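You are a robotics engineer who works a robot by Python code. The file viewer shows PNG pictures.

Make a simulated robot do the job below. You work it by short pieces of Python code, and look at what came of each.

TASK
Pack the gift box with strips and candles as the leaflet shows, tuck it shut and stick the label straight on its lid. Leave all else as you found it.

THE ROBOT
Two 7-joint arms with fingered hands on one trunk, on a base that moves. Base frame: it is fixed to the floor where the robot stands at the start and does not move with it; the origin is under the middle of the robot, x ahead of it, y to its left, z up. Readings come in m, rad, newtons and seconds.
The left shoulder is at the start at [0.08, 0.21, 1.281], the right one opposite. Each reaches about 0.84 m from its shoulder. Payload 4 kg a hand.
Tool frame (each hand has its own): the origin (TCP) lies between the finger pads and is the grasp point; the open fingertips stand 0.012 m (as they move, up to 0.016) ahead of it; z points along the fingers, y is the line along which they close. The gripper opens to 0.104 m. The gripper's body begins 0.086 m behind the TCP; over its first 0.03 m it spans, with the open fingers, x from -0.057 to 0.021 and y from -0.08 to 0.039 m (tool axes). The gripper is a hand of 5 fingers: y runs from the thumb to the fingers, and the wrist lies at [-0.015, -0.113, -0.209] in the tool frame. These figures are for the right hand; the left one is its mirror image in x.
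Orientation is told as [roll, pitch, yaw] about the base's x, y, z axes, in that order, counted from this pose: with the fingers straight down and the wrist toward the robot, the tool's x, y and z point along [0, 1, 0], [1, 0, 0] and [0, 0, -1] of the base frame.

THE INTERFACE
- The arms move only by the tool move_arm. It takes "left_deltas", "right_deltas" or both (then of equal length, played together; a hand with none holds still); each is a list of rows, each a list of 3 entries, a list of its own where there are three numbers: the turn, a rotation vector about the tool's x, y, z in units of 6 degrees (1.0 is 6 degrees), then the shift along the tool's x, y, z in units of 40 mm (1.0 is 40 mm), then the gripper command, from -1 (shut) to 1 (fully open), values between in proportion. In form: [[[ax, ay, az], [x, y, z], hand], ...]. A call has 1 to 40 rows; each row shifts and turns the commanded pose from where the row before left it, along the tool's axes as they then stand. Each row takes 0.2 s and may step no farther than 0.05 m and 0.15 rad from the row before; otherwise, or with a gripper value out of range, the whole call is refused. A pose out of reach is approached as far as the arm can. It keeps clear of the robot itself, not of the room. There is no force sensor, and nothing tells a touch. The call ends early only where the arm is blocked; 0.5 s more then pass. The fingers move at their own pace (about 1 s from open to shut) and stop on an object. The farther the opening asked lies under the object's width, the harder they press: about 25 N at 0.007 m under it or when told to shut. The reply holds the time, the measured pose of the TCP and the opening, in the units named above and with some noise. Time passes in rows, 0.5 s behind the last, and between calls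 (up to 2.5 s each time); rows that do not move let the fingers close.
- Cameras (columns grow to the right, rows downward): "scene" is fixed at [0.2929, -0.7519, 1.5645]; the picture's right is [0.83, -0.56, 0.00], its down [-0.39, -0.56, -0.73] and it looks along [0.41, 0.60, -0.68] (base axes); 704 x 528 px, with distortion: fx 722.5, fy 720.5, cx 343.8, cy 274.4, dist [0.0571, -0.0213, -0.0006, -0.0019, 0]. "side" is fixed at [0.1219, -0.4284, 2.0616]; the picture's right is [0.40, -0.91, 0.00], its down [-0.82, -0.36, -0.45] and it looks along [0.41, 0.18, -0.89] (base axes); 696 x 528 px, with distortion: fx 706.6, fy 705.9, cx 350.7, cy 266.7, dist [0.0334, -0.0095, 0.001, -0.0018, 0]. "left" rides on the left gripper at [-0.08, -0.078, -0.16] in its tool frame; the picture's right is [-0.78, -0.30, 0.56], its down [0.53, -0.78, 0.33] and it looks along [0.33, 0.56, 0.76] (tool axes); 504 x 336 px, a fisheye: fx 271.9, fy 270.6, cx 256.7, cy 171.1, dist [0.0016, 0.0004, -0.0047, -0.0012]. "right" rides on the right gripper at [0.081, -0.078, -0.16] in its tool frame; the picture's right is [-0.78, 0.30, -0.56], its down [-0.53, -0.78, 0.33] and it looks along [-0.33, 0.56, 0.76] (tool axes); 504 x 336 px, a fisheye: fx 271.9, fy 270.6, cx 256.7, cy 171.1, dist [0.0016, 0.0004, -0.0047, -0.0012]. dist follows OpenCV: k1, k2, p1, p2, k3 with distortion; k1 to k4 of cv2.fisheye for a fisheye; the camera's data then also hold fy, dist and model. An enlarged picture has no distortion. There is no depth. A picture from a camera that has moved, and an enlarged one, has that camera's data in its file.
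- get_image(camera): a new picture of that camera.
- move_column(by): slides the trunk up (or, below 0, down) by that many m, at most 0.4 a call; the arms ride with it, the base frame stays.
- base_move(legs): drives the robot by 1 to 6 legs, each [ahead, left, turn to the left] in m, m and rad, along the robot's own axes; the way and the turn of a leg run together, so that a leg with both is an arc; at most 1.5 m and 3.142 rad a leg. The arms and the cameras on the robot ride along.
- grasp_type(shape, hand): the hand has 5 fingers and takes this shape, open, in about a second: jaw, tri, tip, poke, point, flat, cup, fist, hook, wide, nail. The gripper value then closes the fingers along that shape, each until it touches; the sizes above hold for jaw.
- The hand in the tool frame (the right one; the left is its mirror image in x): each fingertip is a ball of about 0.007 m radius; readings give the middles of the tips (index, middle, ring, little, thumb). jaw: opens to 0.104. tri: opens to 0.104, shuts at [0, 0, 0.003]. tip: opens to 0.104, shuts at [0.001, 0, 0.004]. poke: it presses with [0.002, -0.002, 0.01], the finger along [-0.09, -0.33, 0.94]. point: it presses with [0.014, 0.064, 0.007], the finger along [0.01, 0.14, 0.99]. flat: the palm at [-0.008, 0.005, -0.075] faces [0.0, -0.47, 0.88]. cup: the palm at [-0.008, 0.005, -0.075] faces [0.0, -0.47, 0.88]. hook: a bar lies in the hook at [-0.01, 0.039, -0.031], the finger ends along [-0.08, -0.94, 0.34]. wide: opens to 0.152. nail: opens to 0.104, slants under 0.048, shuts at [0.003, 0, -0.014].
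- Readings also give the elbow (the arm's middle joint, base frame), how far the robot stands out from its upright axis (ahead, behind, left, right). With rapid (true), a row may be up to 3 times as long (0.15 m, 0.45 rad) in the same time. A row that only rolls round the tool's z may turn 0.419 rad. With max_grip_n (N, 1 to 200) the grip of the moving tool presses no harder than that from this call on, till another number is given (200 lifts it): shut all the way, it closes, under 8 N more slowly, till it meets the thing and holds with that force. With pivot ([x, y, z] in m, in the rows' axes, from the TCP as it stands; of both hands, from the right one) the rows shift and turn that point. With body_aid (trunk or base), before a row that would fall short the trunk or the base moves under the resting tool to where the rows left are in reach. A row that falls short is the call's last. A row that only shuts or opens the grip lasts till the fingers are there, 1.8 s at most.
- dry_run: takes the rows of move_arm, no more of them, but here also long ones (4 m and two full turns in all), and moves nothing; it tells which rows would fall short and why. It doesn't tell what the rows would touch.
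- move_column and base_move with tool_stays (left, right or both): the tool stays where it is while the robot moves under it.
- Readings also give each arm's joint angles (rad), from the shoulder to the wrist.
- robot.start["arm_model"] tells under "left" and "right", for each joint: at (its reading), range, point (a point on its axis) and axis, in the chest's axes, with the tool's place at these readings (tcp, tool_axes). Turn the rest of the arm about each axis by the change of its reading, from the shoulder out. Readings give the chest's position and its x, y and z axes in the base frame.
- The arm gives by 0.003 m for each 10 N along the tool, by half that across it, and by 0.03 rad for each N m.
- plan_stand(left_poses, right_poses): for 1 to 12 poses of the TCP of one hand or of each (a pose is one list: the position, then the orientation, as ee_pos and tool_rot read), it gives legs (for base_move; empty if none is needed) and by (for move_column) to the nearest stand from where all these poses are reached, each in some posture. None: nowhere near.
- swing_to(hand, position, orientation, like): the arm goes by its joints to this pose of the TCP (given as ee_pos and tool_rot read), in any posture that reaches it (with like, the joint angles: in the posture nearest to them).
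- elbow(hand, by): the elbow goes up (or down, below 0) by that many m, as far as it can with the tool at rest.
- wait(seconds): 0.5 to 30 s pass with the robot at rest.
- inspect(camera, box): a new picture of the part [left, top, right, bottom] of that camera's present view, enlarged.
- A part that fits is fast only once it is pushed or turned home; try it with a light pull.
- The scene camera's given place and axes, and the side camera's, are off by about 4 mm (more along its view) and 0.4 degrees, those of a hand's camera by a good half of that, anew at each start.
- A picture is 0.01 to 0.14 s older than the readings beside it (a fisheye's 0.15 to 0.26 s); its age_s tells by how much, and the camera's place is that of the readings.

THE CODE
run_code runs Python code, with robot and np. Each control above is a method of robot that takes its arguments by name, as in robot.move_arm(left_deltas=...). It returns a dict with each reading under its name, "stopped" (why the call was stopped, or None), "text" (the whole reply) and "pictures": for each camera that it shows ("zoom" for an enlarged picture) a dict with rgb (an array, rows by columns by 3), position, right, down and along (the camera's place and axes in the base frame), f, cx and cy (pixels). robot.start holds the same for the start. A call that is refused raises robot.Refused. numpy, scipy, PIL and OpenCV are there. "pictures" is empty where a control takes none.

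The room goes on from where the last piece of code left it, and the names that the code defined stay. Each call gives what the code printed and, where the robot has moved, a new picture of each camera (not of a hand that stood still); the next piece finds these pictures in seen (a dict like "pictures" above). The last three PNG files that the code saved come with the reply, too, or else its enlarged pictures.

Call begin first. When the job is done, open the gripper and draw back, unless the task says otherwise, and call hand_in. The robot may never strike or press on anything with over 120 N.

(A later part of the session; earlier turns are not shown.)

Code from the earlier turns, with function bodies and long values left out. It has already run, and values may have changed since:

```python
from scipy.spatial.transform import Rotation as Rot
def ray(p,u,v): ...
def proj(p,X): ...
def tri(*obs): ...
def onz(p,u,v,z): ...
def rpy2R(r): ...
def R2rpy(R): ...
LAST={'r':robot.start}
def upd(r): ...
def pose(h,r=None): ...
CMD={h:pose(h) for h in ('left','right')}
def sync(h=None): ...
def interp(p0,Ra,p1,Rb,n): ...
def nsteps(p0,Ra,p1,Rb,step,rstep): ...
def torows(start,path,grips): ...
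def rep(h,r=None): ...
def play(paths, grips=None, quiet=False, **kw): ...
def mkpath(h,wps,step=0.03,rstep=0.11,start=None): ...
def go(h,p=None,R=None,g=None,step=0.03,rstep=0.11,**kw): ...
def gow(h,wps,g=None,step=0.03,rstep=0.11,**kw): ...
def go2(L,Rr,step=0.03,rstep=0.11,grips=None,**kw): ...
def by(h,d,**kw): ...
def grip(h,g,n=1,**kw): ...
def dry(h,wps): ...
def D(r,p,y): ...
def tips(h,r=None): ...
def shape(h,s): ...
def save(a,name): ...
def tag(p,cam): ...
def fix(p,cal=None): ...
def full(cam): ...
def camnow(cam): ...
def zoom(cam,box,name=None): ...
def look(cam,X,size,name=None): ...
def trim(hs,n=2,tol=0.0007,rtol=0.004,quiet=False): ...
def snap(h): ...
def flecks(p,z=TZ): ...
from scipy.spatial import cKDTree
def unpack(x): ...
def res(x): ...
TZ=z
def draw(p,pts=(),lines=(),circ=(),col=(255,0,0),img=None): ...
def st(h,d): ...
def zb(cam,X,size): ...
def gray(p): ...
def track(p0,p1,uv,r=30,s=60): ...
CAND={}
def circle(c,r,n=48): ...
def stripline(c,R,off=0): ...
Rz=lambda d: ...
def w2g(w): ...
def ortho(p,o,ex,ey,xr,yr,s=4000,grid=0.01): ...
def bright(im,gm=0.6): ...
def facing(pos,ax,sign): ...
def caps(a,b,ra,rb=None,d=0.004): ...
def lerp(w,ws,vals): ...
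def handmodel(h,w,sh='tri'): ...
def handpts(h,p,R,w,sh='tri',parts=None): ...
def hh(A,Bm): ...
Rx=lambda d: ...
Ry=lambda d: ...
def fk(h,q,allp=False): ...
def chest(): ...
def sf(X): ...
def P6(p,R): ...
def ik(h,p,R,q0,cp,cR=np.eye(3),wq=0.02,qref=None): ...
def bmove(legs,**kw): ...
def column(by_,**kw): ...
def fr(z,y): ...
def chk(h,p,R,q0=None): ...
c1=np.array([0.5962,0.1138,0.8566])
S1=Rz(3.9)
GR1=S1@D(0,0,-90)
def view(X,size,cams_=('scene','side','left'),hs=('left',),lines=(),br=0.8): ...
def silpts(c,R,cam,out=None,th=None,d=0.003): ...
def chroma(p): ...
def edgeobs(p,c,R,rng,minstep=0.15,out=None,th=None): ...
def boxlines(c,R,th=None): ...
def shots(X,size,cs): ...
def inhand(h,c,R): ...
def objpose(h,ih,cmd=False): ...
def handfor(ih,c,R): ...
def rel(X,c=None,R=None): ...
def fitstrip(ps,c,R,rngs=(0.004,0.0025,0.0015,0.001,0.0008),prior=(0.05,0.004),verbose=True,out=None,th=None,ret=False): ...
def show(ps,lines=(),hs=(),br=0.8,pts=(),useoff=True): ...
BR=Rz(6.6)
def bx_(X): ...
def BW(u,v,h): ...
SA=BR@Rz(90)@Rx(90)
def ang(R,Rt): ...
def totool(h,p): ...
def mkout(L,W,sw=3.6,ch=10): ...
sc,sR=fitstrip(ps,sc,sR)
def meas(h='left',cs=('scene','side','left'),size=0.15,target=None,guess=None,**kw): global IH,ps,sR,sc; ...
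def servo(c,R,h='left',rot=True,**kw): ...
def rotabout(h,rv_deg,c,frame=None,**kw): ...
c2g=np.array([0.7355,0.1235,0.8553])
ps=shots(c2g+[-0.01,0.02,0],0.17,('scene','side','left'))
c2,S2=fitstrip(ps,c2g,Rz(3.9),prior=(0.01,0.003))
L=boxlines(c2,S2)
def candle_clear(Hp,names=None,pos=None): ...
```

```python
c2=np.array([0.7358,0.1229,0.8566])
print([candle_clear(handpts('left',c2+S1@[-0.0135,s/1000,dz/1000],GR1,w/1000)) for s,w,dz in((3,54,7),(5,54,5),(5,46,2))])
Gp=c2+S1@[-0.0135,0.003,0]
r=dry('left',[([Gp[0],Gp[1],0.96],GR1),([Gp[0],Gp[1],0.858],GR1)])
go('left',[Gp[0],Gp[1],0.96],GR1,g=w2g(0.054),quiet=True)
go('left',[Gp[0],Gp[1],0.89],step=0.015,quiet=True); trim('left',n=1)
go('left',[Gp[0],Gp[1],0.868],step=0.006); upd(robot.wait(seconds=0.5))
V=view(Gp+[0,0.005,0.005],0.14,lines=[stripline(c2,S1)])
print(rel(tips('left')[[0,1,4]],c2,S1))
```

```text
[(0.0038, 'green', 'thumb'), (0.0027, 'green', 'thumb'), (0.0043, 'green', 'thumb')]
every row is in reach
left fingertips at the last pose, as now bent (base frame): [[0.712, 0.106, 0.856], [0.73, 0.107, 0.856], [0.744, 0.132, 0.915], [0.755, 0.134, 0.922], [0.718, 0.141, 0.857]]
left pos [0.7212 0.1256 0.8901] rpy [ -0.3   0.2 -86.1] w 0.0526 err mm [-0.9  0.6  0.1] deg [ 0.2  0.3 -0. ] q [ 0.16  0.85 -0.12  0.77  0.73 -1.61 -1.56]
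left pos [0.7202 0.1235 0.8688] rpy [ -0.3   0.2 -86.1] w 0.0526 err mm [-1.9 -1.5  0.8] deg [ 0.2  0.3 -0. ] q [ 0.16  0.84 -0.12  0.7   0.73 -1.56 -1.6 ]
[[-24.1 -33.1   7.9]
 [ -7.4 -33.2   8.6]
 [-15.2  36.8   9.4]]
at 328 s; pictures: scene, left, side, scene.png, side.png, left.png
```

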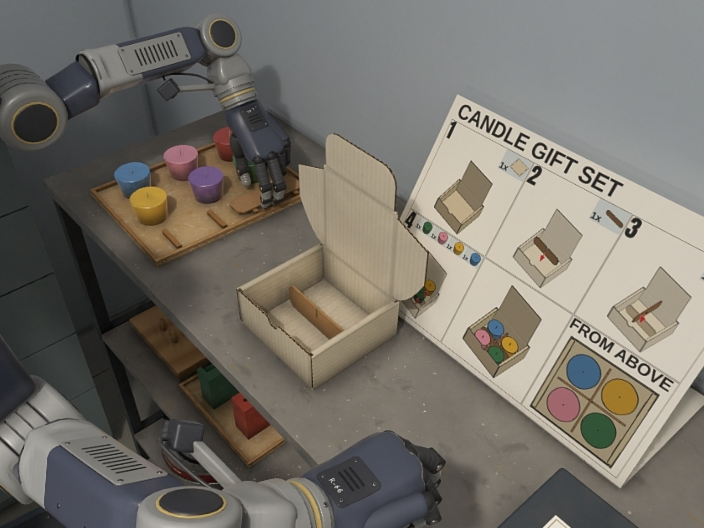

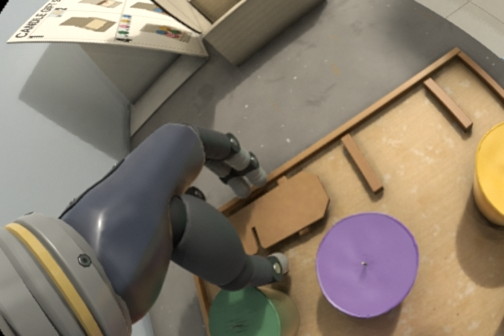

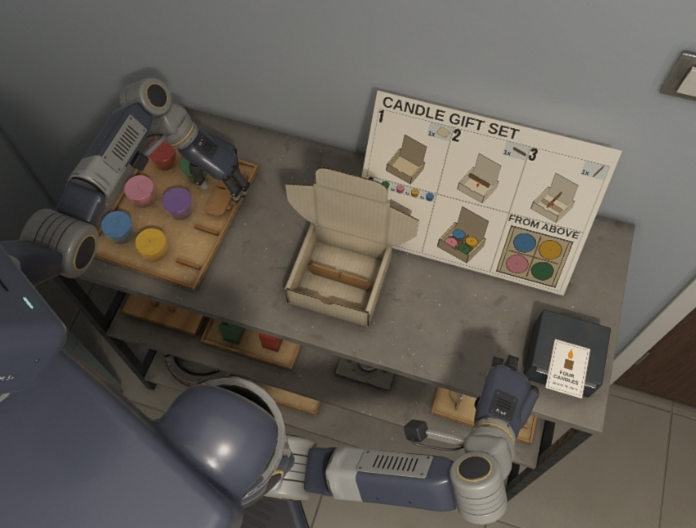

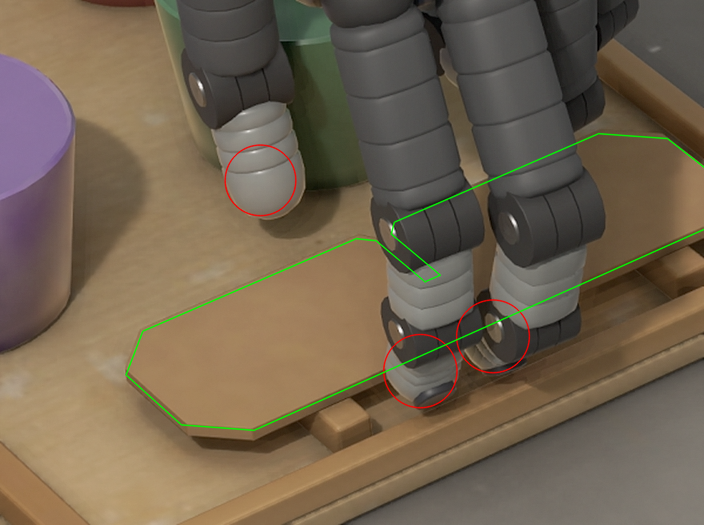

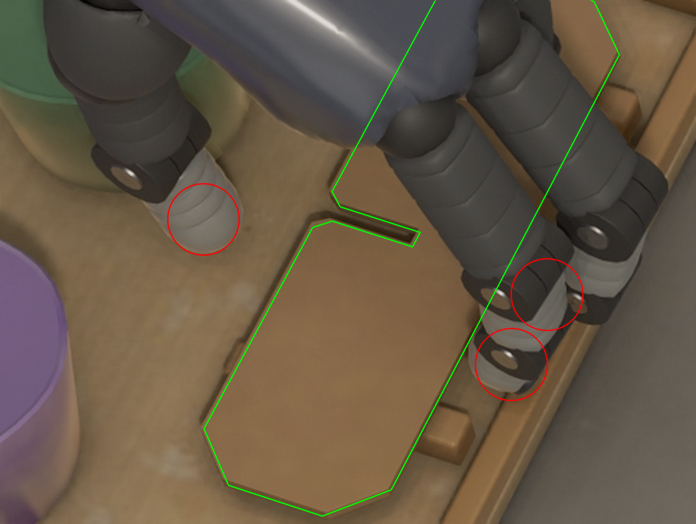

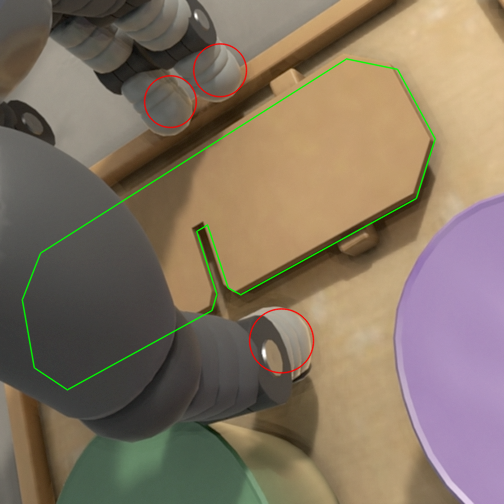

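```python
Gp=c2+S1@[-0.0125,0.0055,0]
go('left',[Gp[0],Gp[1],0.8622],step=0.003,quiet=True)
grip('left',w2g(0.046),n=3,quiet=True)
go('left',[Gp[0],Gp[1],0.8586],step=0.002,quiet=True)
print(rel(tips('left')[[0,1,4]],c2,S1))
grip('left',-1,max_grip_n=6,quiet=True); upd(robot.wait(seconds=1)); rep('left')
if LAST['r']['left_gripper_width']>0.03:
    by('left',[0,0,0.02],step=0.004,quiet=True)
    by('left',[0,-0.01,0.08],step=0.015,quiet=True); go('left',[0.62,0.03,0.98],step=0.02); upd(robot.wait(seconds=0.5))
    p,R=pose('left'); sc=p+S1@[0.014,0,-0.003]
    ps=shots(sc,0.16,('scene','side','left')); sc,sR=fitstrip(ps,sc,S1); IH=inhand('left',sc,sR); print(IH)
    show(ps,boxlines(sc,sR))
cp,cR=chest()
for yaw,tilt,roll in [(80,20,-50),(80,20,-65),(70,10,-50),(90,20,-50),(70,20,-65)]:
    S=Rz(yaw)@Ry(tilt)@Rx(roll); c=np.array([0.585,0.0,0.99]); print(yaw,tilt,roll)
    chk('left',*handfor(IH,c,S)); chk('right',c+S@[-0.052,0,0],S@fr([1,0,0],[0,0,-1]),np.array([-0.15,-0.28,0,1.98,0.85,-0.61,0.42]))
```

```text
[[-23.3 -24.5  -0.8]
 [ -6.  -24.9  -1.6]
 [-14.1  36.8   0.2]]
left pos [0.7213 0.1269 0.8585] rpy [ -0.3   0.2 -86.1] w 0.0354 err mm [-1.7 -0.6 -0.1] deg [ 0.1  0.4 -0. ] q [ 0.16  0.85 -0.12  0.66  0.73 -1.54 -1.62]
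left pos [0.6209 0.0314 0.9783] rpy [ -0.2   0.3 -86.1] w 0.0001 err mm [ 0.9  1.4 -1.7] deg [0.3 0.2 0. ] q [ 0.    0.62 -0.13  1.47  0.74 -1.86 -1.09]
fit [0.6343 0.0314 0.9739] [('scene', 1, 0.02), ('side', 1, 0.01), ('left', 0, None)]
(array([0.0134, 0.001 , 0.0045]), array([[ 1.    ,  0.0059,  0.0041],
       [ 0.0059, -1.    , -0.0009],
       [ 0.0041,  0.0009, -1.    ]]))
80 20 -50
   left [-0.36 -0.35 -0.26  1.95 -1.46 -0.43  1.72] err 0.001 margin 0.62 elbow [0.1074 0.227  1.0072] wrist [0.3544 0.0582 1.037 ]
   right [-0.08 -0.01 -0.08  2.06  0.47 -1.29  1.39] err 0.0 margin 0.51 elbow [ 0.1965 -0.2443  0.9821] wrist [ 0.451  -0.2042  1.1371]
80 20 -65
   left [ 0.04 -0.4  -0.56  1.73  0.65  0.57 -0.51] err 0.0 margin 0.75 elbow [0.0861 0.185  1.0126] wrist [0.3459 0.0377 0.9775]
   right [-0.05 -0.11 -0.08  2.05  0.56 -1.06  1.07] err 0.0 margin 0.52 elbow [ 0.1659 -0.2452  0.9861] wrist [ 0.4369 -0.2112  1.1116]
70 10 -50
   left [-0.02 -0.41 -0.36  1.98 -0.06 -0.07  0.1 ] err 0.0 margin 0.59 elbow [0.0823 0.1885 1.0146] wrist [0.3651 0.0894 1.0391]
   right [-0.05 -0.23 -0.14  2.08  0.47 -0.94  1.48] err 0.0 margin 0.49 elbow [ 0.1313 -0.2479  0.9945] wrist [ 0.41   -0.1987  1.0959]
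90 20 -50
   left [-0.46 -0.26 -0.35  1.88 -1.52 -0.79  1.77] err 0.001 margin 0.68 elbow [0.1367 0.2275 0.9971] wrist [0.3478 0.0172 1.0369]
   right [-0.05  0.11 -0.01  1.94  0.64 -1.42  1.18] err 0.0 margin 0.59 elbow [ 0.2317 -0.2406  0.9815] wrist [ 0.4885 -0.2244  1.1371]
70 20 -65
   left [-0.09 -0.41 -0.33  1.77  0.24  0.41 -0.02] err 0.0 margin 0.74 elbow [0.0827 0.1981 1.0149] wrist [0.3561 0.0786 0.9775]
   right [-0.09 -0.22 -0.19  2.13  0.25 -0.91  1.37] err 0.0 margin 0.44 elbow [ 0.1351 -0.2525  0.9935] wrist [ 0.4025 -0.1823  1.1116]
at 339 s; pictures: scene, left, side, scene.png, side.png, left.png
```

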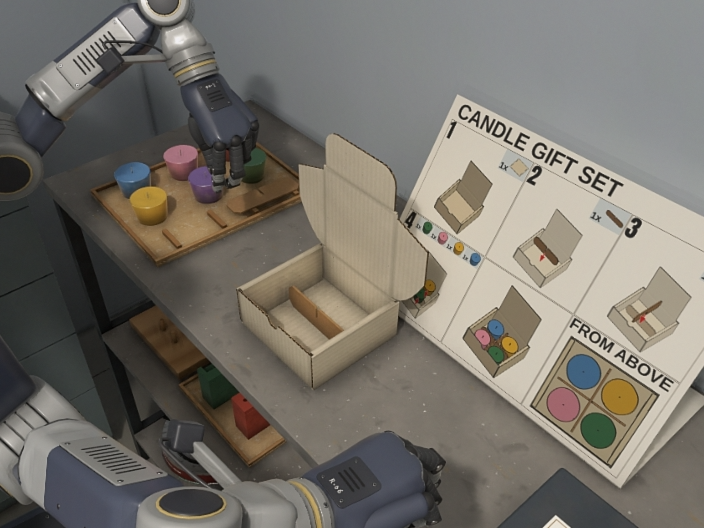

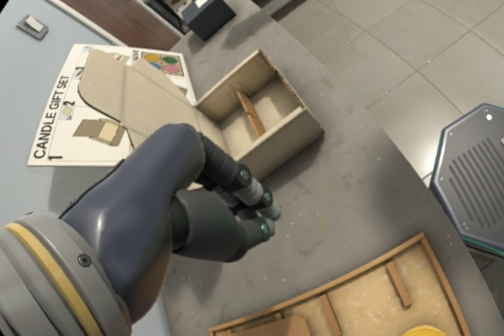

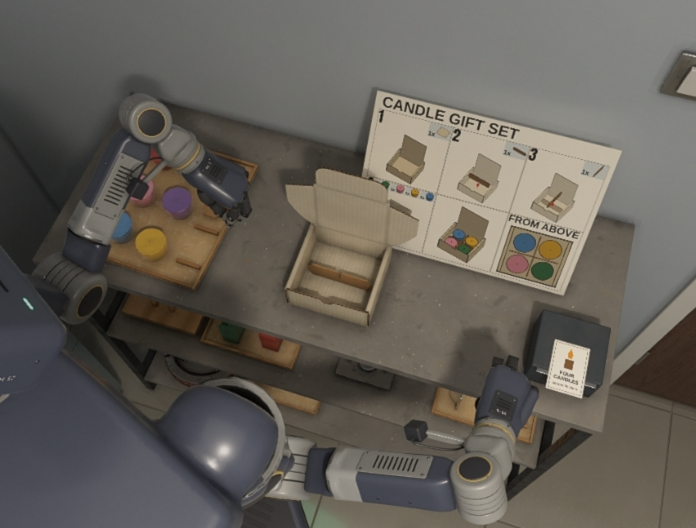

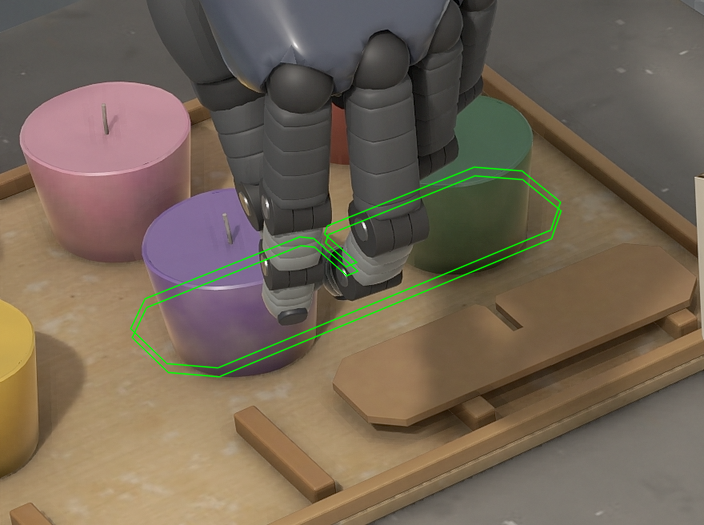

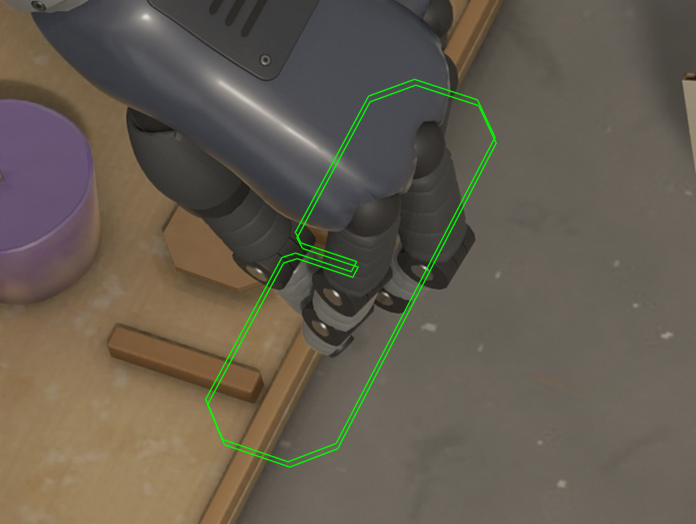

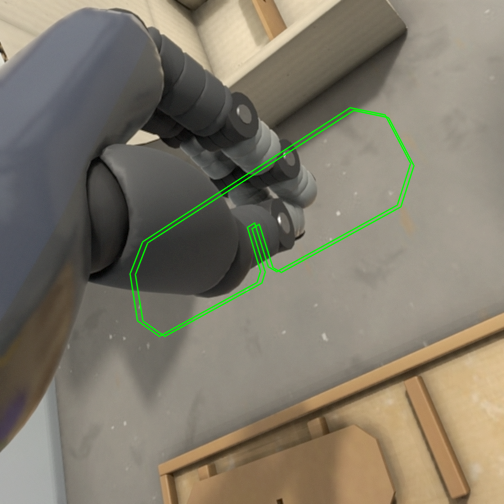

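```python
go('left',[0.62,0.20,1.0],D(0,-15,-20),g=w2g(0.05),quiet=True); upd(robot.wait(seconds=0.6))
ps=shots(c2+[-0.005,0.012,0],0.15,('scene','side','left'))
show(ps,[stripline(c2+S1@[0,0.006,0],S1)],br=0.9)
```

```text
at 342 s; pictures: scene, left, side, scene.png, side.png, left.png
```

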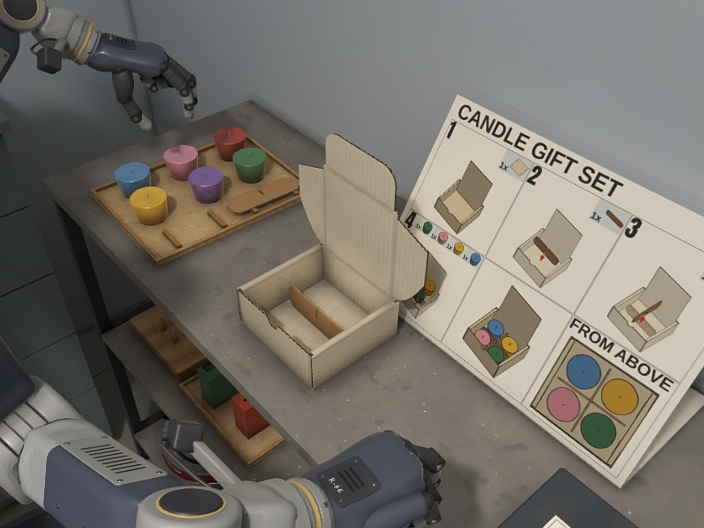

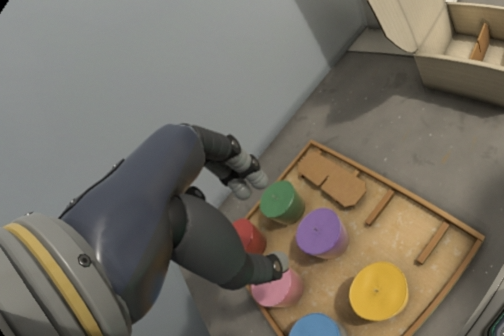

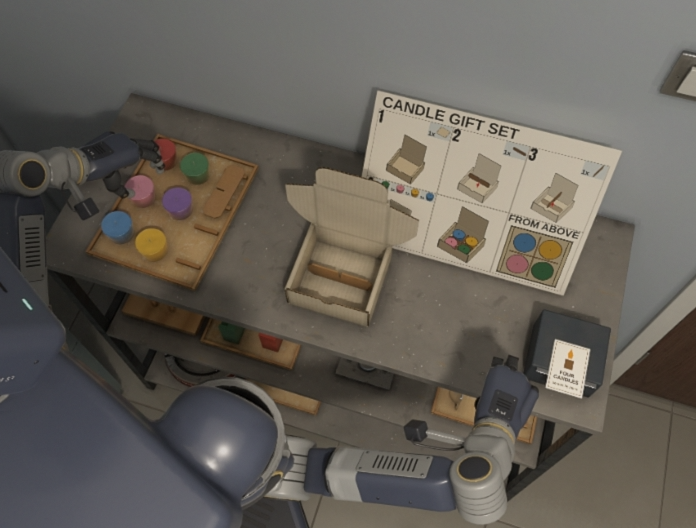

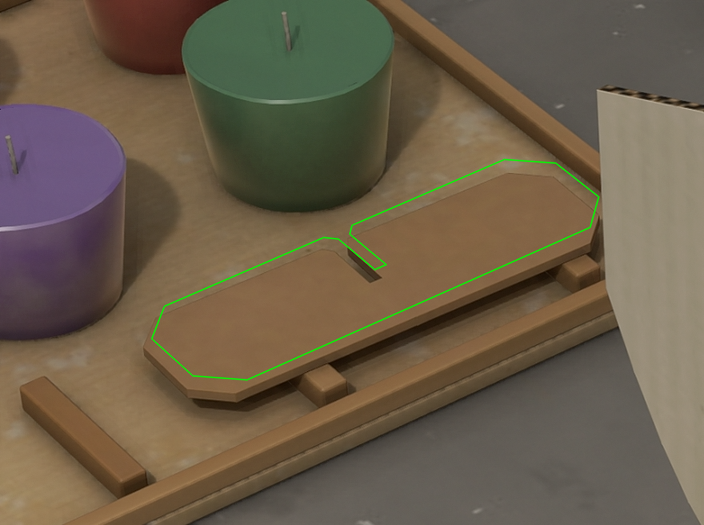

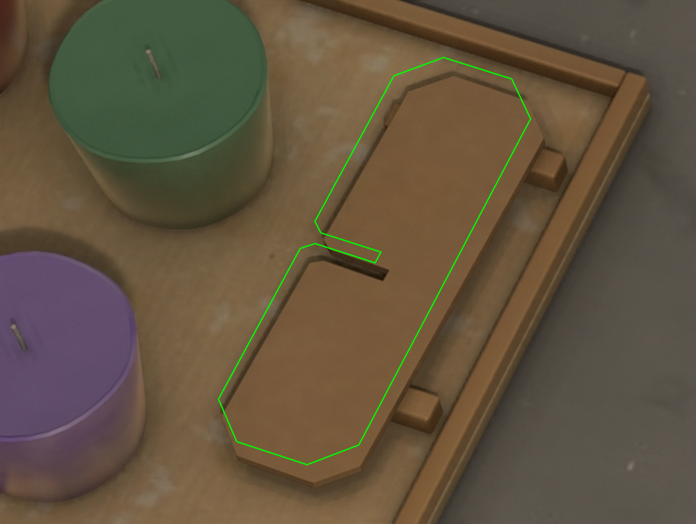

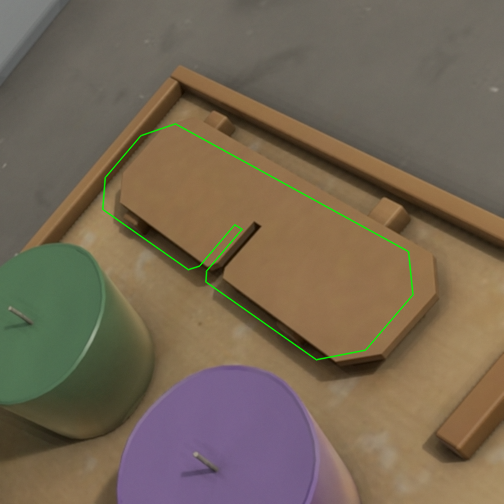

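```python
Q=[tri((ps[0],*a),(ps[1],*b))[0] for a,b in [((237,394),(360,466)),((191,392),(314,481)),((144,349),(236,456)),((591,241),(543,133)),((373,282),(383,280)),((382,278),(388,270))]]
print(np.array(Q))
Q2=np.array([onz(ps[1],*b,0.8566) for b in [(360,466),(543,133),(383,280),(388,270)]])
d=Q2[1]-Q2[0]; yaw2=np.rad2deg(np.arctan2(d[1],d[0])); c2=(Q2[2]+Q2[3])/2; S2=Rz(yaw2); c2=c2+S2@[0,0.0004,0]; print(c2,yaw2)
GR2=S2@D(0,0,-90)
print([candle_clear(handpts('left',c2+S2@[-0.009,s/1000,dz/1000],GR2,w/1000)) for s,w,dz in((2,54,7),(4,54,5),(4,46,1))])
Gp=c2+S2@[-0.0075,0.003,0]
go('left',[Gp[0],Gp[1],0.96],GR2,g=w2g(0.054),quiet=True)
go('left',[Gp[0],Gp[1],0.885],step=0.015,quiet=True); upd(robot.wait(seconds=0.5)); print(rel(tips('left')[[0,1,4]],c2,S2))
go('left',[Gp[0],Gp[1],0.8635],step=0.006); upd(robot.wait(seconds=0.5)); print(rel(tips('left')[[0,1,4]],c2,S2))
V=view(Gp+[0,0.005,0.005],0.14,lines=[stripline(c2,S2)])
```

```text
[[0.678  0.102  0.8559]
 [0.6697 0.1113 0.8543]
 [0.6676 0.1328 0.8555]
 [0.7878 0.1073 0.8564]
 [0.7302 0.1238 0.8563]
 [0.7333 0.1241 0.8563]]
[0.7312 0.1242 0.8566] 2.851742642698925
[(0.0026, 'green', 'thumb'), (0.0015, 'green', 'thumb'), (0.0032, 'green', 'thumb')]
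[[-17.5 -30.9  24.9]
 [  0.  -31.   25.7]
 [ -8.   37.7  25.5]]
left pos [0.7233 0.1255 0.8648] rpy [ -0.1  -0.2 -87.3] w 0.053 err mm [-0.3 -1.3  1.3] deg [-0.2  0.1 -0.2] q [ 0.15  0.86 -0.11  0.65  0.73 -1.55 -1.64]
[[-17.  -31.5   4.9]
 [  0.5 -31.7   5.8]
 [ -7.6  37.1   5. ]]
at 350 s; pictures: scene, left, side, scene.png, side.png, left.png
```

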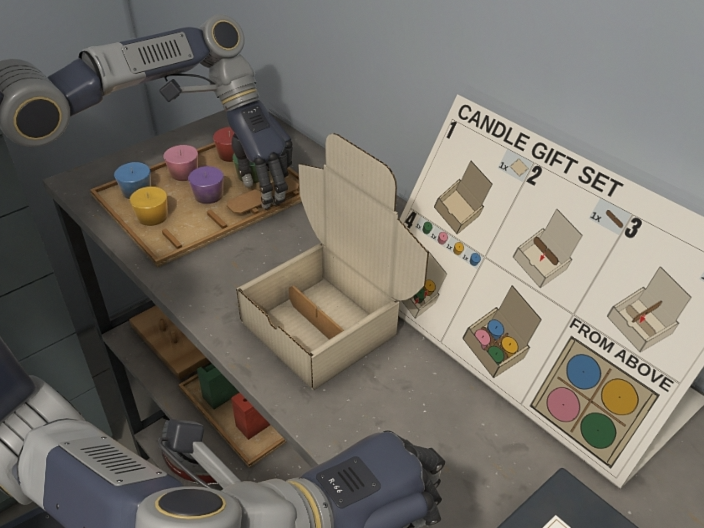

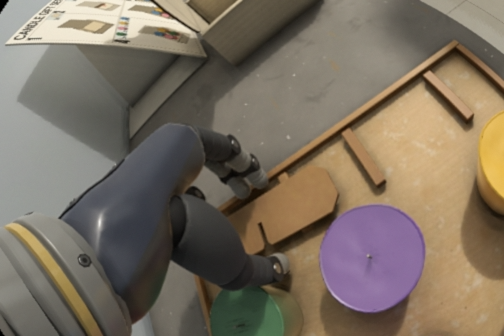

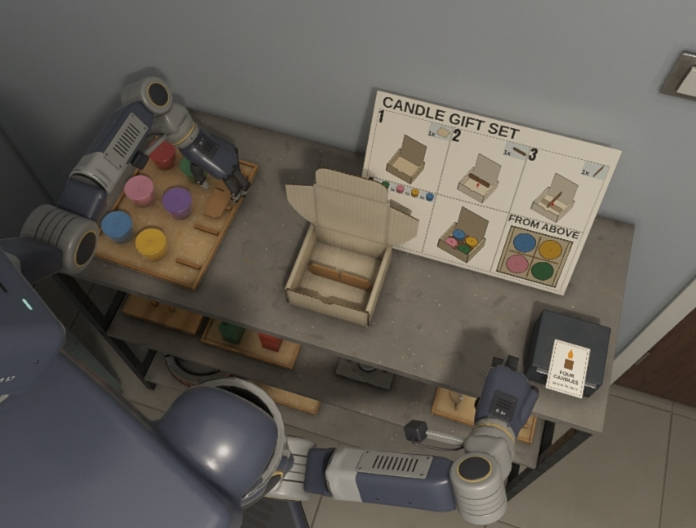

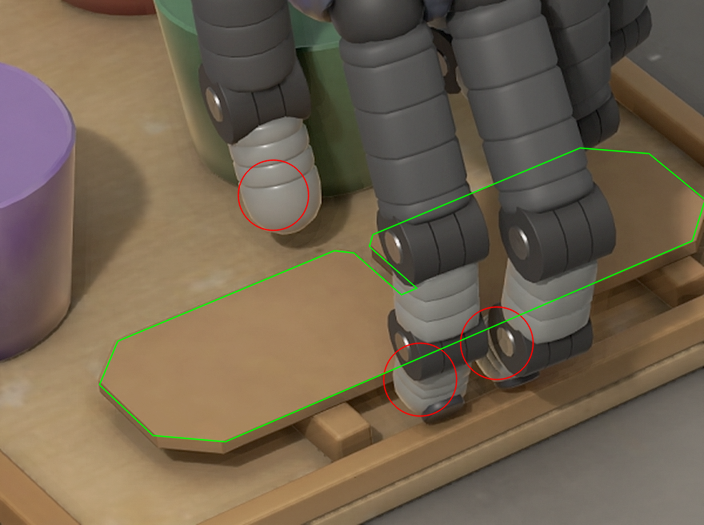

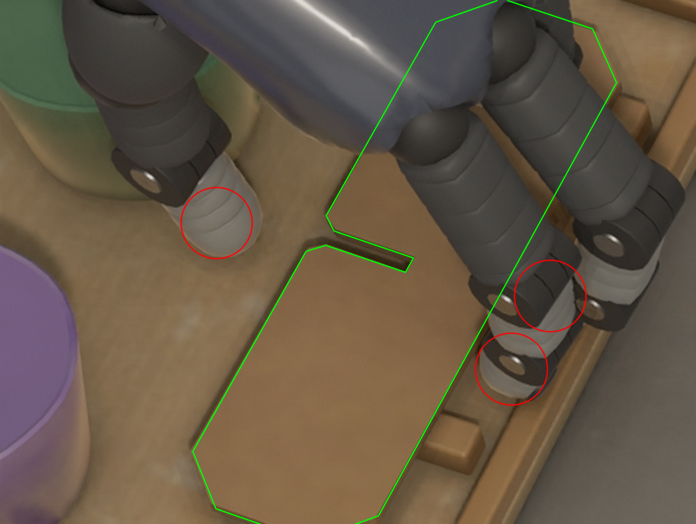

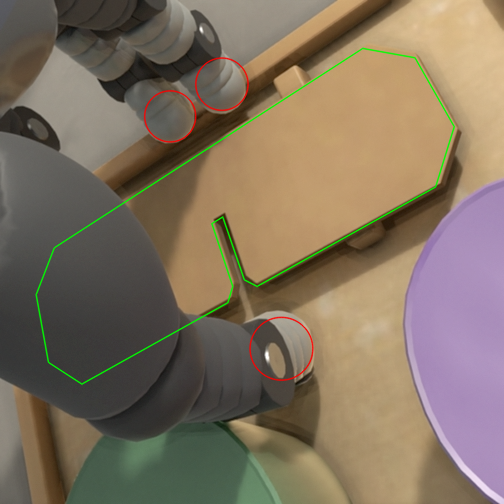

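```python
Gp=c2+S2@[-0.009,0.0045,0]
go('left',[Gp[0],Gp[1],0.8622],step=0.003,quiet=True)
grip('left',w2g(0.045),n=3,quiet=True)
go('left',[Gp[0],Gp[1],0.8575],step=0.002,quiet=True)
print(rel(tips('left')[[0,1,4]],c2,S2))
grip('left',-1,max_grip_n=6,quiet=True); upd(robot.wait(seconds=1)); rep('left'); print(LAST['r']['left_fingertips'])
for i in range(3):
    by('left',[0,0,0.002],quiet=True); print(LAST['r']['left_gripper_width'],np.round(np.array(LAST['r']['left_fingertips'])[[0,1,4]]*1000,1).tolist())
V=view(Gp+[0,0.005,0.005],0.15,hs=())
```

```text
[[-19.9 -26.3  -2.8]
 [ -1.3 -26.   -1.2]
 [ -9.6  34.   -1.7]]
left pos [0.722  0.1268 0.858 ] rpy [ -0.1   0.3 -87.3] w 0.0361 err mm [-0.  -1.5  0.5] deg [ 0.3  0.1 -0.2] q [ 0.16  0.85 -0.11  0.66  0.73 -1.54 -1.65]
[[-0.009, 0.0255, 0.0033], [0.0095, 0.0246, 0.0041], [0.0256, -0.0062, -0.065], [0.0362, -0.007, -0.07], [0.0003, -0.0254, 0.0032]]
0.0357 [[-9.0, 25.5, 3.3], [9.5, 24.6, 4.1], [0.3, -25.4, 3.2]]
0.0357 [[-9.0, 25.5, 3.3], [9.5, 24.6, 4.1], [0.3, -25.4, 3.2]]
0.0357 [[-9.0, 25.5, 3.3], [9.5, 24.6, 4.1], [0.3, -25.4, 3.2]]
at 356 s; pictures: scene, left, side, scene.png, side.png, left.png
```

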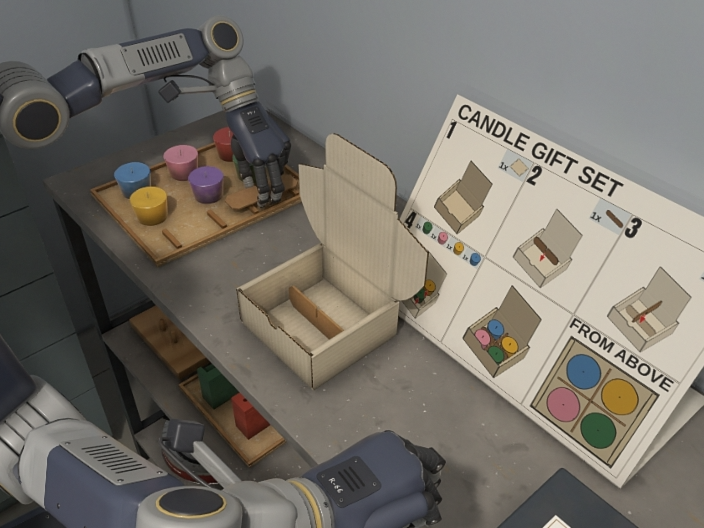

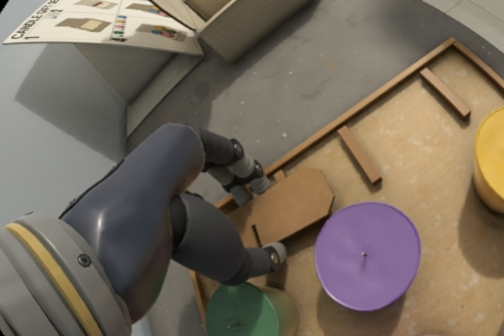

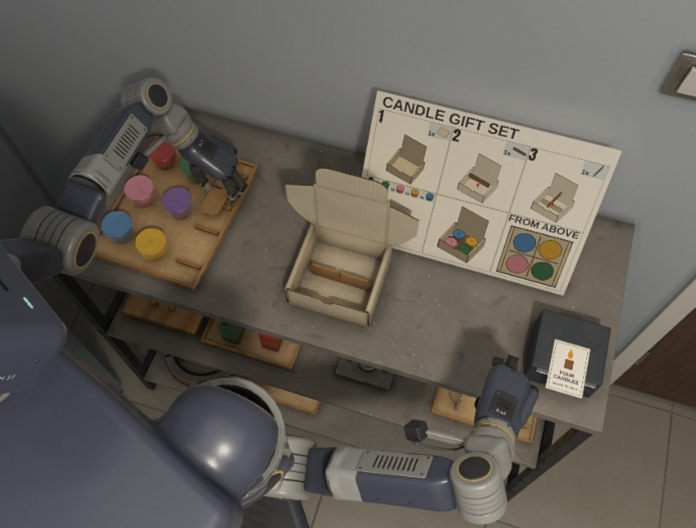

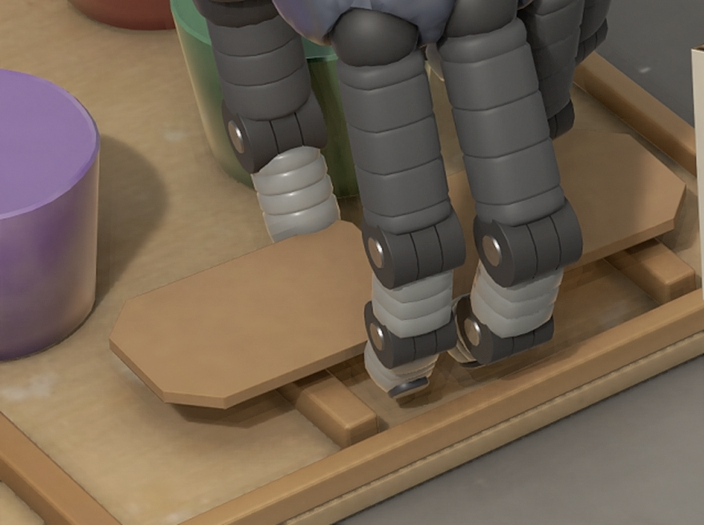

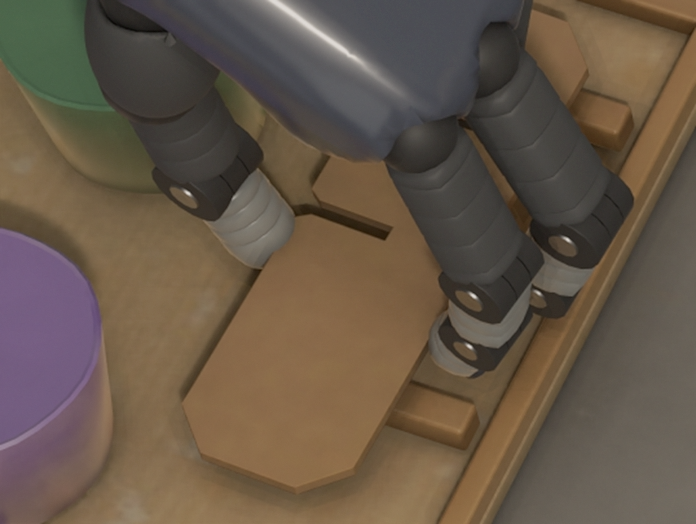

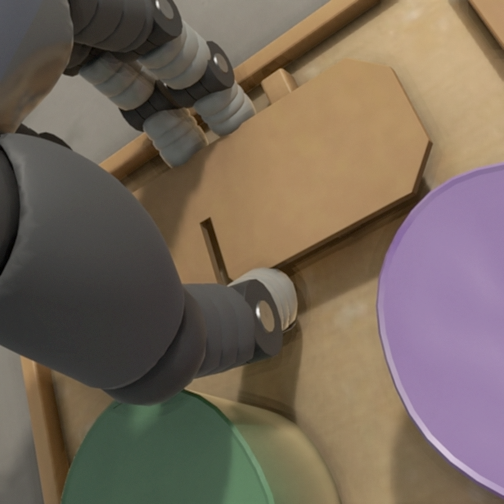

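```python
for d,stp in (([0,0,0.01],0.003),([0,0,0.02],0.004),([0,-0.005,0.03],0.008),([-0.04,-0.04,0.02],0.012),([-0.05,-0.04,0.02],0.015)):
    by('left',d,step=stp,quiet=True); print(LAST['r']['left_gripper_width'],np.round(np.array(LAST['r']['left_fingertips'])[[0,1,4]]*1000,1).tolist())
    if LAST['r']['left_gripper_width']<0.03: break
upd(robot.wait(seconds=0.5))
p,R=pose('left'); sc=p+S2@[0.010,0,-0.002]
ps=shots(sc,0.16,('scene','side','left')); sc,sR=fitstrip(ps,sc,S2); IH=inhand('left',sc,sR); print(IH)
show(ps,boxlines(sc,sR))
```

```text
0.0357 [[-9.0, 25.5, 3.3], [9.5, 24.6, 4.1], [0.3, -25.4, 3.2]]
0.0357 [[-9.0, 25.5, 3.3], [9.5, 24.6, 4.1], [0.3, -25.4, 3.2]]
0.0357 [[-9.0, 25.5, 3.3], [9.5, 24.6, 4.1], [0.3, -25.4, 3.2]]
0.0357 [[-9.0, 25.5, 3.3], [9.5, 24.6, 4.1], [0.3, -25.4, 3.2]]
0.0357 [[-9.0, 25.5, 3.3], [9.5, 24.6, 4.1], [0.3, -25.4, 3.2]]
fit [0.6409 0.0433 0.9622] [('scene', 61, 0.07), ('side', 38, 0.1), ('left', 62, 0.07)]
(array([ 0.0096, -0.0008,  0.0025]), array([[ 0.9998,  0.0153,  0.0094],
       [ 0.0153, -0.9999,  0.0043],
       [ 0.0095, -0.0041, -0.9999]]))
at 363 s; pictures: scene, left, side, scene.png, side.png, left.png
```

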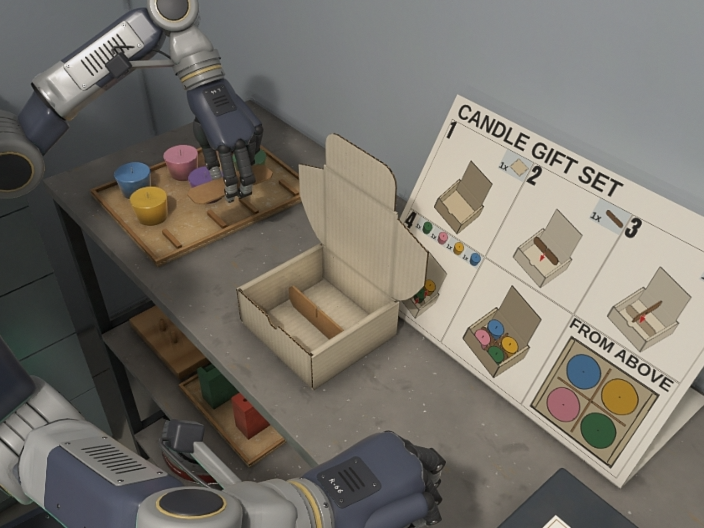

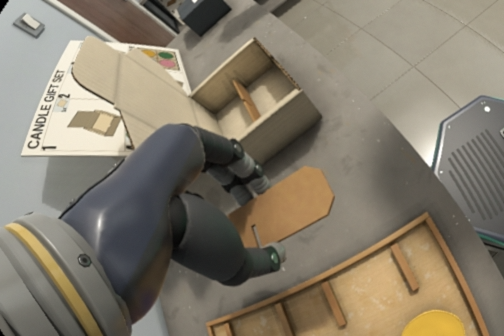

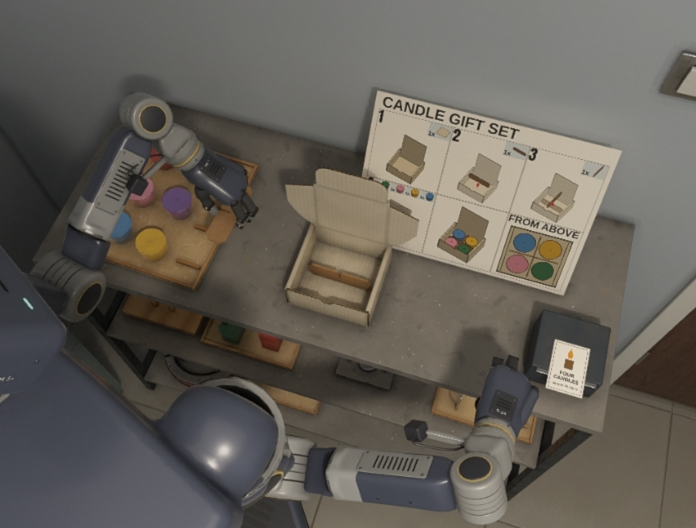

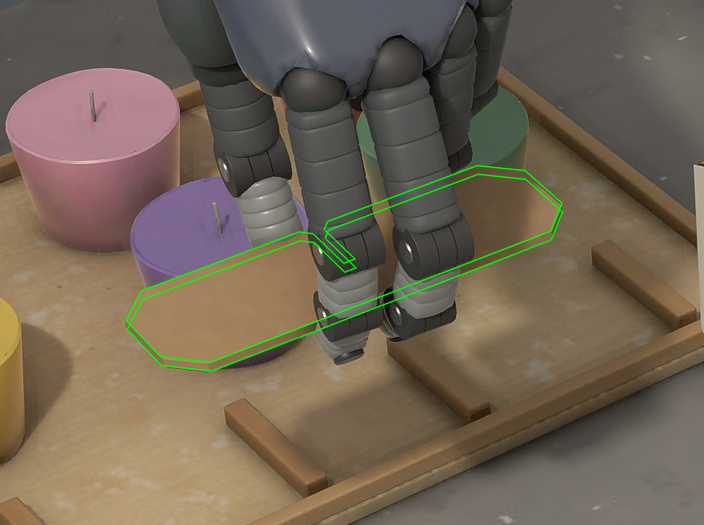

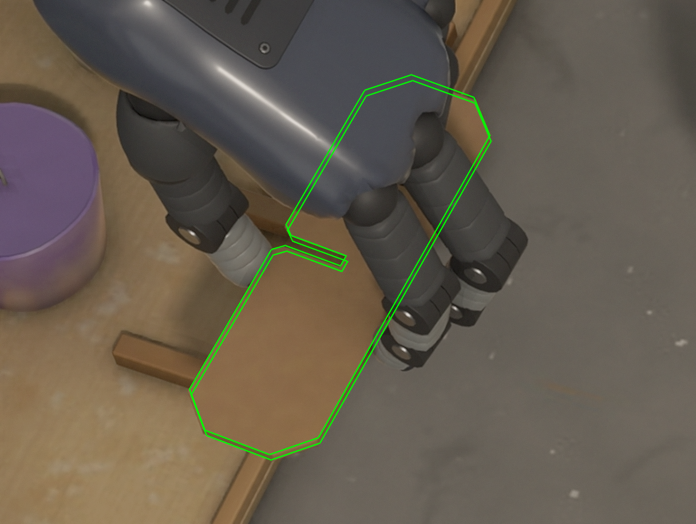

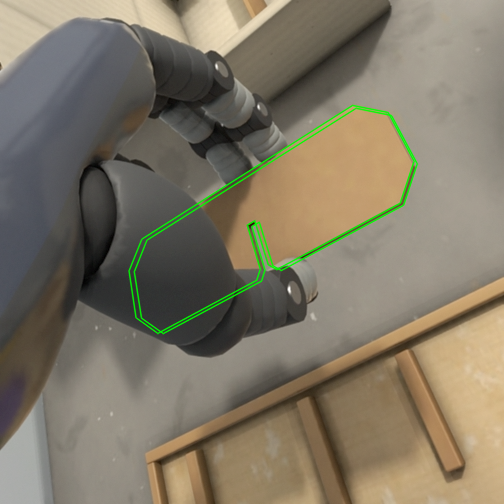

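```python
sd=camnow('side'); sn=camnow('scene')
LTL=tri((sd,376,89),(sn,457,95)); LBR=tri((sd,565,294),(sn,621,486)); print(LTL,LBR)
def quad(o,a,b,d=0.005):
    na,nb=int(np.linalg.norm(a)/d)+2,int(np.linalg.norm(b)/d)+2
    return (np.array(o)+np.linspace(0,1,na)[:,None,None]*np.array(a)+np.linspace(0,1,nb)[None,:,None]*np.array(b)).reshape(-1,3)
def Bq(o,a,b,d=0.004): return quad(BW(*o),BR@np.array(a)/1000,BR@np.array(b)/1000,d)
def mkobs():
    O={'walls':np.vstack([Bq((-71,-80,0),(0,160,0),(0,0,65)),Bq((71,-80,0),(0,160,0),(0,0,65))]+[Bq((-72,s*v,0),(144,0,0),(0,0,65)) for s in(1,-1) for v in(72,76,80)]),
       'lid':np.vstack([Bq((72,-125,65),(0,250,0),(0,0,115)),Bq((72,-68,180),(0,136,0),(0,0,85))])}
    return O
OBST=mkobs()
l0,l1=LTL[0],LBR[0]; e=np.array([np.sin(np.deg2rad(6.7)),-np.cos(np.deg2rad(6.7)),0]); wv=e*((l1-l0)@e)
OBST['leaflet']=quad(l0,wv,l1-l0-wv,0.008)
def envclear(Hp,obs=None):
    best=(9,)
    for n,X in (obs or OBST).items():
        kd=cKDTree(X)
        for k,v in Hp.items():
            d=(kd.query(v[:,:3])[0]-v[:,3]).min()
            if d<best[0]: best=(round(float(d),4),n,k)
    for k,v in Hp.items():
        d=(v[:,2]-v[:,3]-TZ).min()
        if d<best[0]: best=(round(float(d),4),'table',k)
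    return best
def pathclear(h,wps,w=0.02,sh='tri',obs=None):
    return min(envclear(handpts(h,p,R,w,sh),obs) for p,R in mkpath(h,wps))
SH=Rz(75)@Ry(20)@Rx(-35); cH=np.array([0.60,0.0,1.0])
Lp,LR=handfor(IH,cH,SH); TR=SH@fr([1,0,0],[0,0,-1]); Tp=cH+SH@[-0.049,0,0]-TR[:,2]*0.0035
print(hh(handpts('left',Lp,LR,0.04),handpts('right',Tp,TR,0.03)),hh(handpts('left',Lp,LR,0.056),handpts('right',Tp,TR,0.003)))
chk('left',Lp,LR); chk('right',Tp,TR,np.array([-0.15,-0.28,0,1.98,0.85,-0.61,0.42]))
wl=[([0.60,0.03,1.0],D(0,-15,-50)),(Lp,LR)]
Rmid=Rz(80)@Ry(20)@Rx(-90)@fr([1,0,0],[0,0,-1])
wr=[([0.55,-0.36,1.04],D(30,-20,0)),([0.57,-0.20,1.06],Rmid),(Tp-TR[:,2]*0.06,TR)]
print(pathclear('left',wl,0.04),pathclear('right',wr+[(Tp,TR)],0.03))
a=dry('left',wl); b=dry('right',wr)
```

```text
(array([ 0.9007, -0.1279,  1.1009]), [0.0006, 0.0006]) (array([ 0.7921, -0.569 ,  0.8524]), [0.0012, 0.0012])
(0.0279, 'index', 'index') (0.0281, 'index', 'index')
   left [-0.18 -0.2  -0.23  2.07 -0.1  -0.6   0.42] err 0.0 margin 0.5 elbow [0.1432 0.1972 0.9918] wrist [0.4031 0.0926 1.1007]
   right [-0.14  0.13 -0.07  2.04  0.38 -1.52  1.77] err 0.0 margin 0.49 elbow [ 0.239  -0.2397  0.9819] wrist [ 0.4691 -0.1897  1.1687]
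(0.0614, 'lid', 'middle') (0.0758, 'walls', 'middle')
every row is in reach
left fingertips at the last pose, as now bent (base frame): [[0.617, -0.019, 1.018], [0.621, -0.002, 1.012], [0.566, 0.041, 1.045], [0.566, 0.054, 1.045], [0.575, -0.01, 0.989]]
every row is in reach
right fingertips at the last pose, as now bent (base frame): [[0.591, -0.106, 1.026], [0.576, -0.105, 1.016], [0.536, -0.148, 1.048], [0.524, -0.153, 1.045], [0.565, -0.09, 1.051]]
at 363 s; pictures: scene, side
```

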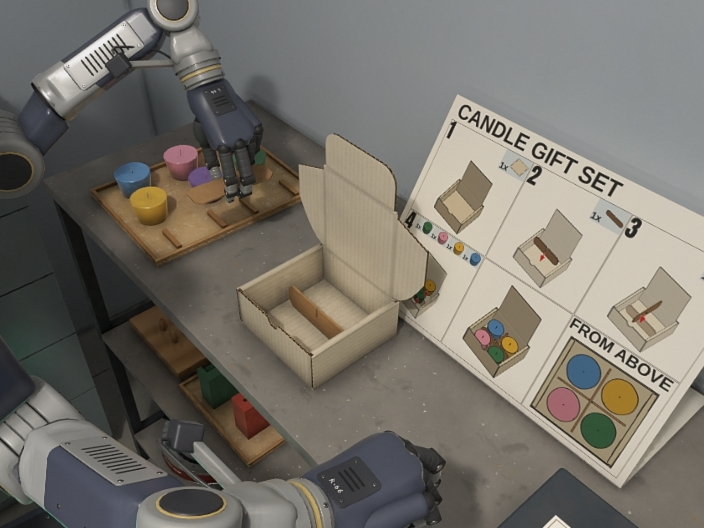

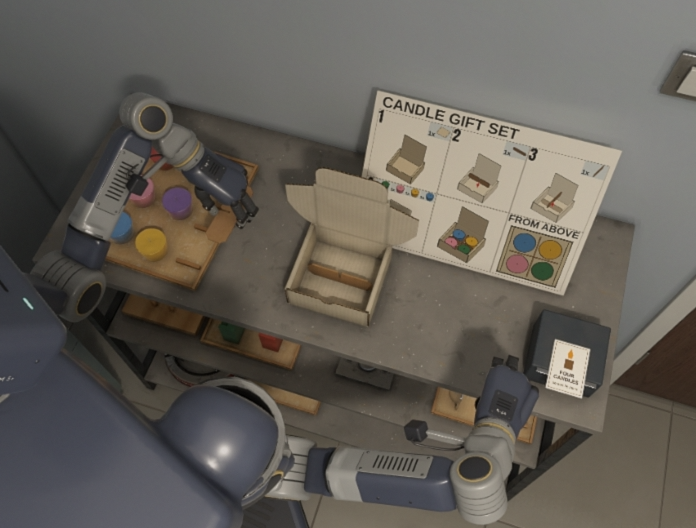

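```python
gow('left',wl,step=0.015,rstep=0.06); gow('right',wr); trim(['left','right'],n=1)
sc,sR=objpose('left',IH); ps=shots(sc,0.16,('scene','side','left','right'))
sc,sR=fitstrip(ps,sc,sR); print(inhand('left',sc,sR), LAST['r']['left_gripper_width'])
show(ps[1:],boxlines(sc,sR),hs=('right',))
```

```text
left pos [ 0.5975 -0.0082  1.005 ] rpy [-23.9 -32.2  -0.5] w 0.0354 err mm [ 0.2 -0.5 -0.6] deg [0.  0.3 0. ] q [-0.13 -0.2  -0.28  2.07 -0.1  -0.61  0.41]
right pos [ 0.5726 -0.0994  1.0379] rpy [ 57.1  50.3 -41.4] w 0.0233 err mm [-0.   2.7 -0.6] deg [-0.3  0.2  0. ] q [-0.3   0.13  0.33  2.14  0.47 -1.7   1.61]
left pos [ 0.5978 -0.0089  1.0059] rpy [-24.2 -32.7  -0.4] w 0.0362 err mm [ 0.5 -1.2  0.3] deg [-0.2 -0.2 -0. ] q [-0.13 -0.21 -0.28  2.07 -0.11 -0.6   0.42]
right pos [ 0.5722 -0.1028  1.0371] rpy [ 57.9  50.4 -40.9] w 0.0233 err mm [-0.4 -0.7 -1.4] deg [ 0.1 -0.1 -0. ] q [-0.3   0.12  0.34  2.15  0.48 -1.69  1.6 ]
fit [ 0.6012 -0.0016  1.0009] [('scene', 15, 0.08), ('side', 77, 0.12), ('left', 63, 0.1), ('right', 19, 0.09)]
(array([0.0092, 0.0002, 0.0025]), array([[ 0.9997,  0.0175,  0.0152],
       [ 0.0176, -0.9998, -0.0013],
       [ 0.0152,  0.0015, -0.9999]])) 0.0362
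at 376 s; pictures: scene, right, left, side, side.png, left.png, right.png
```

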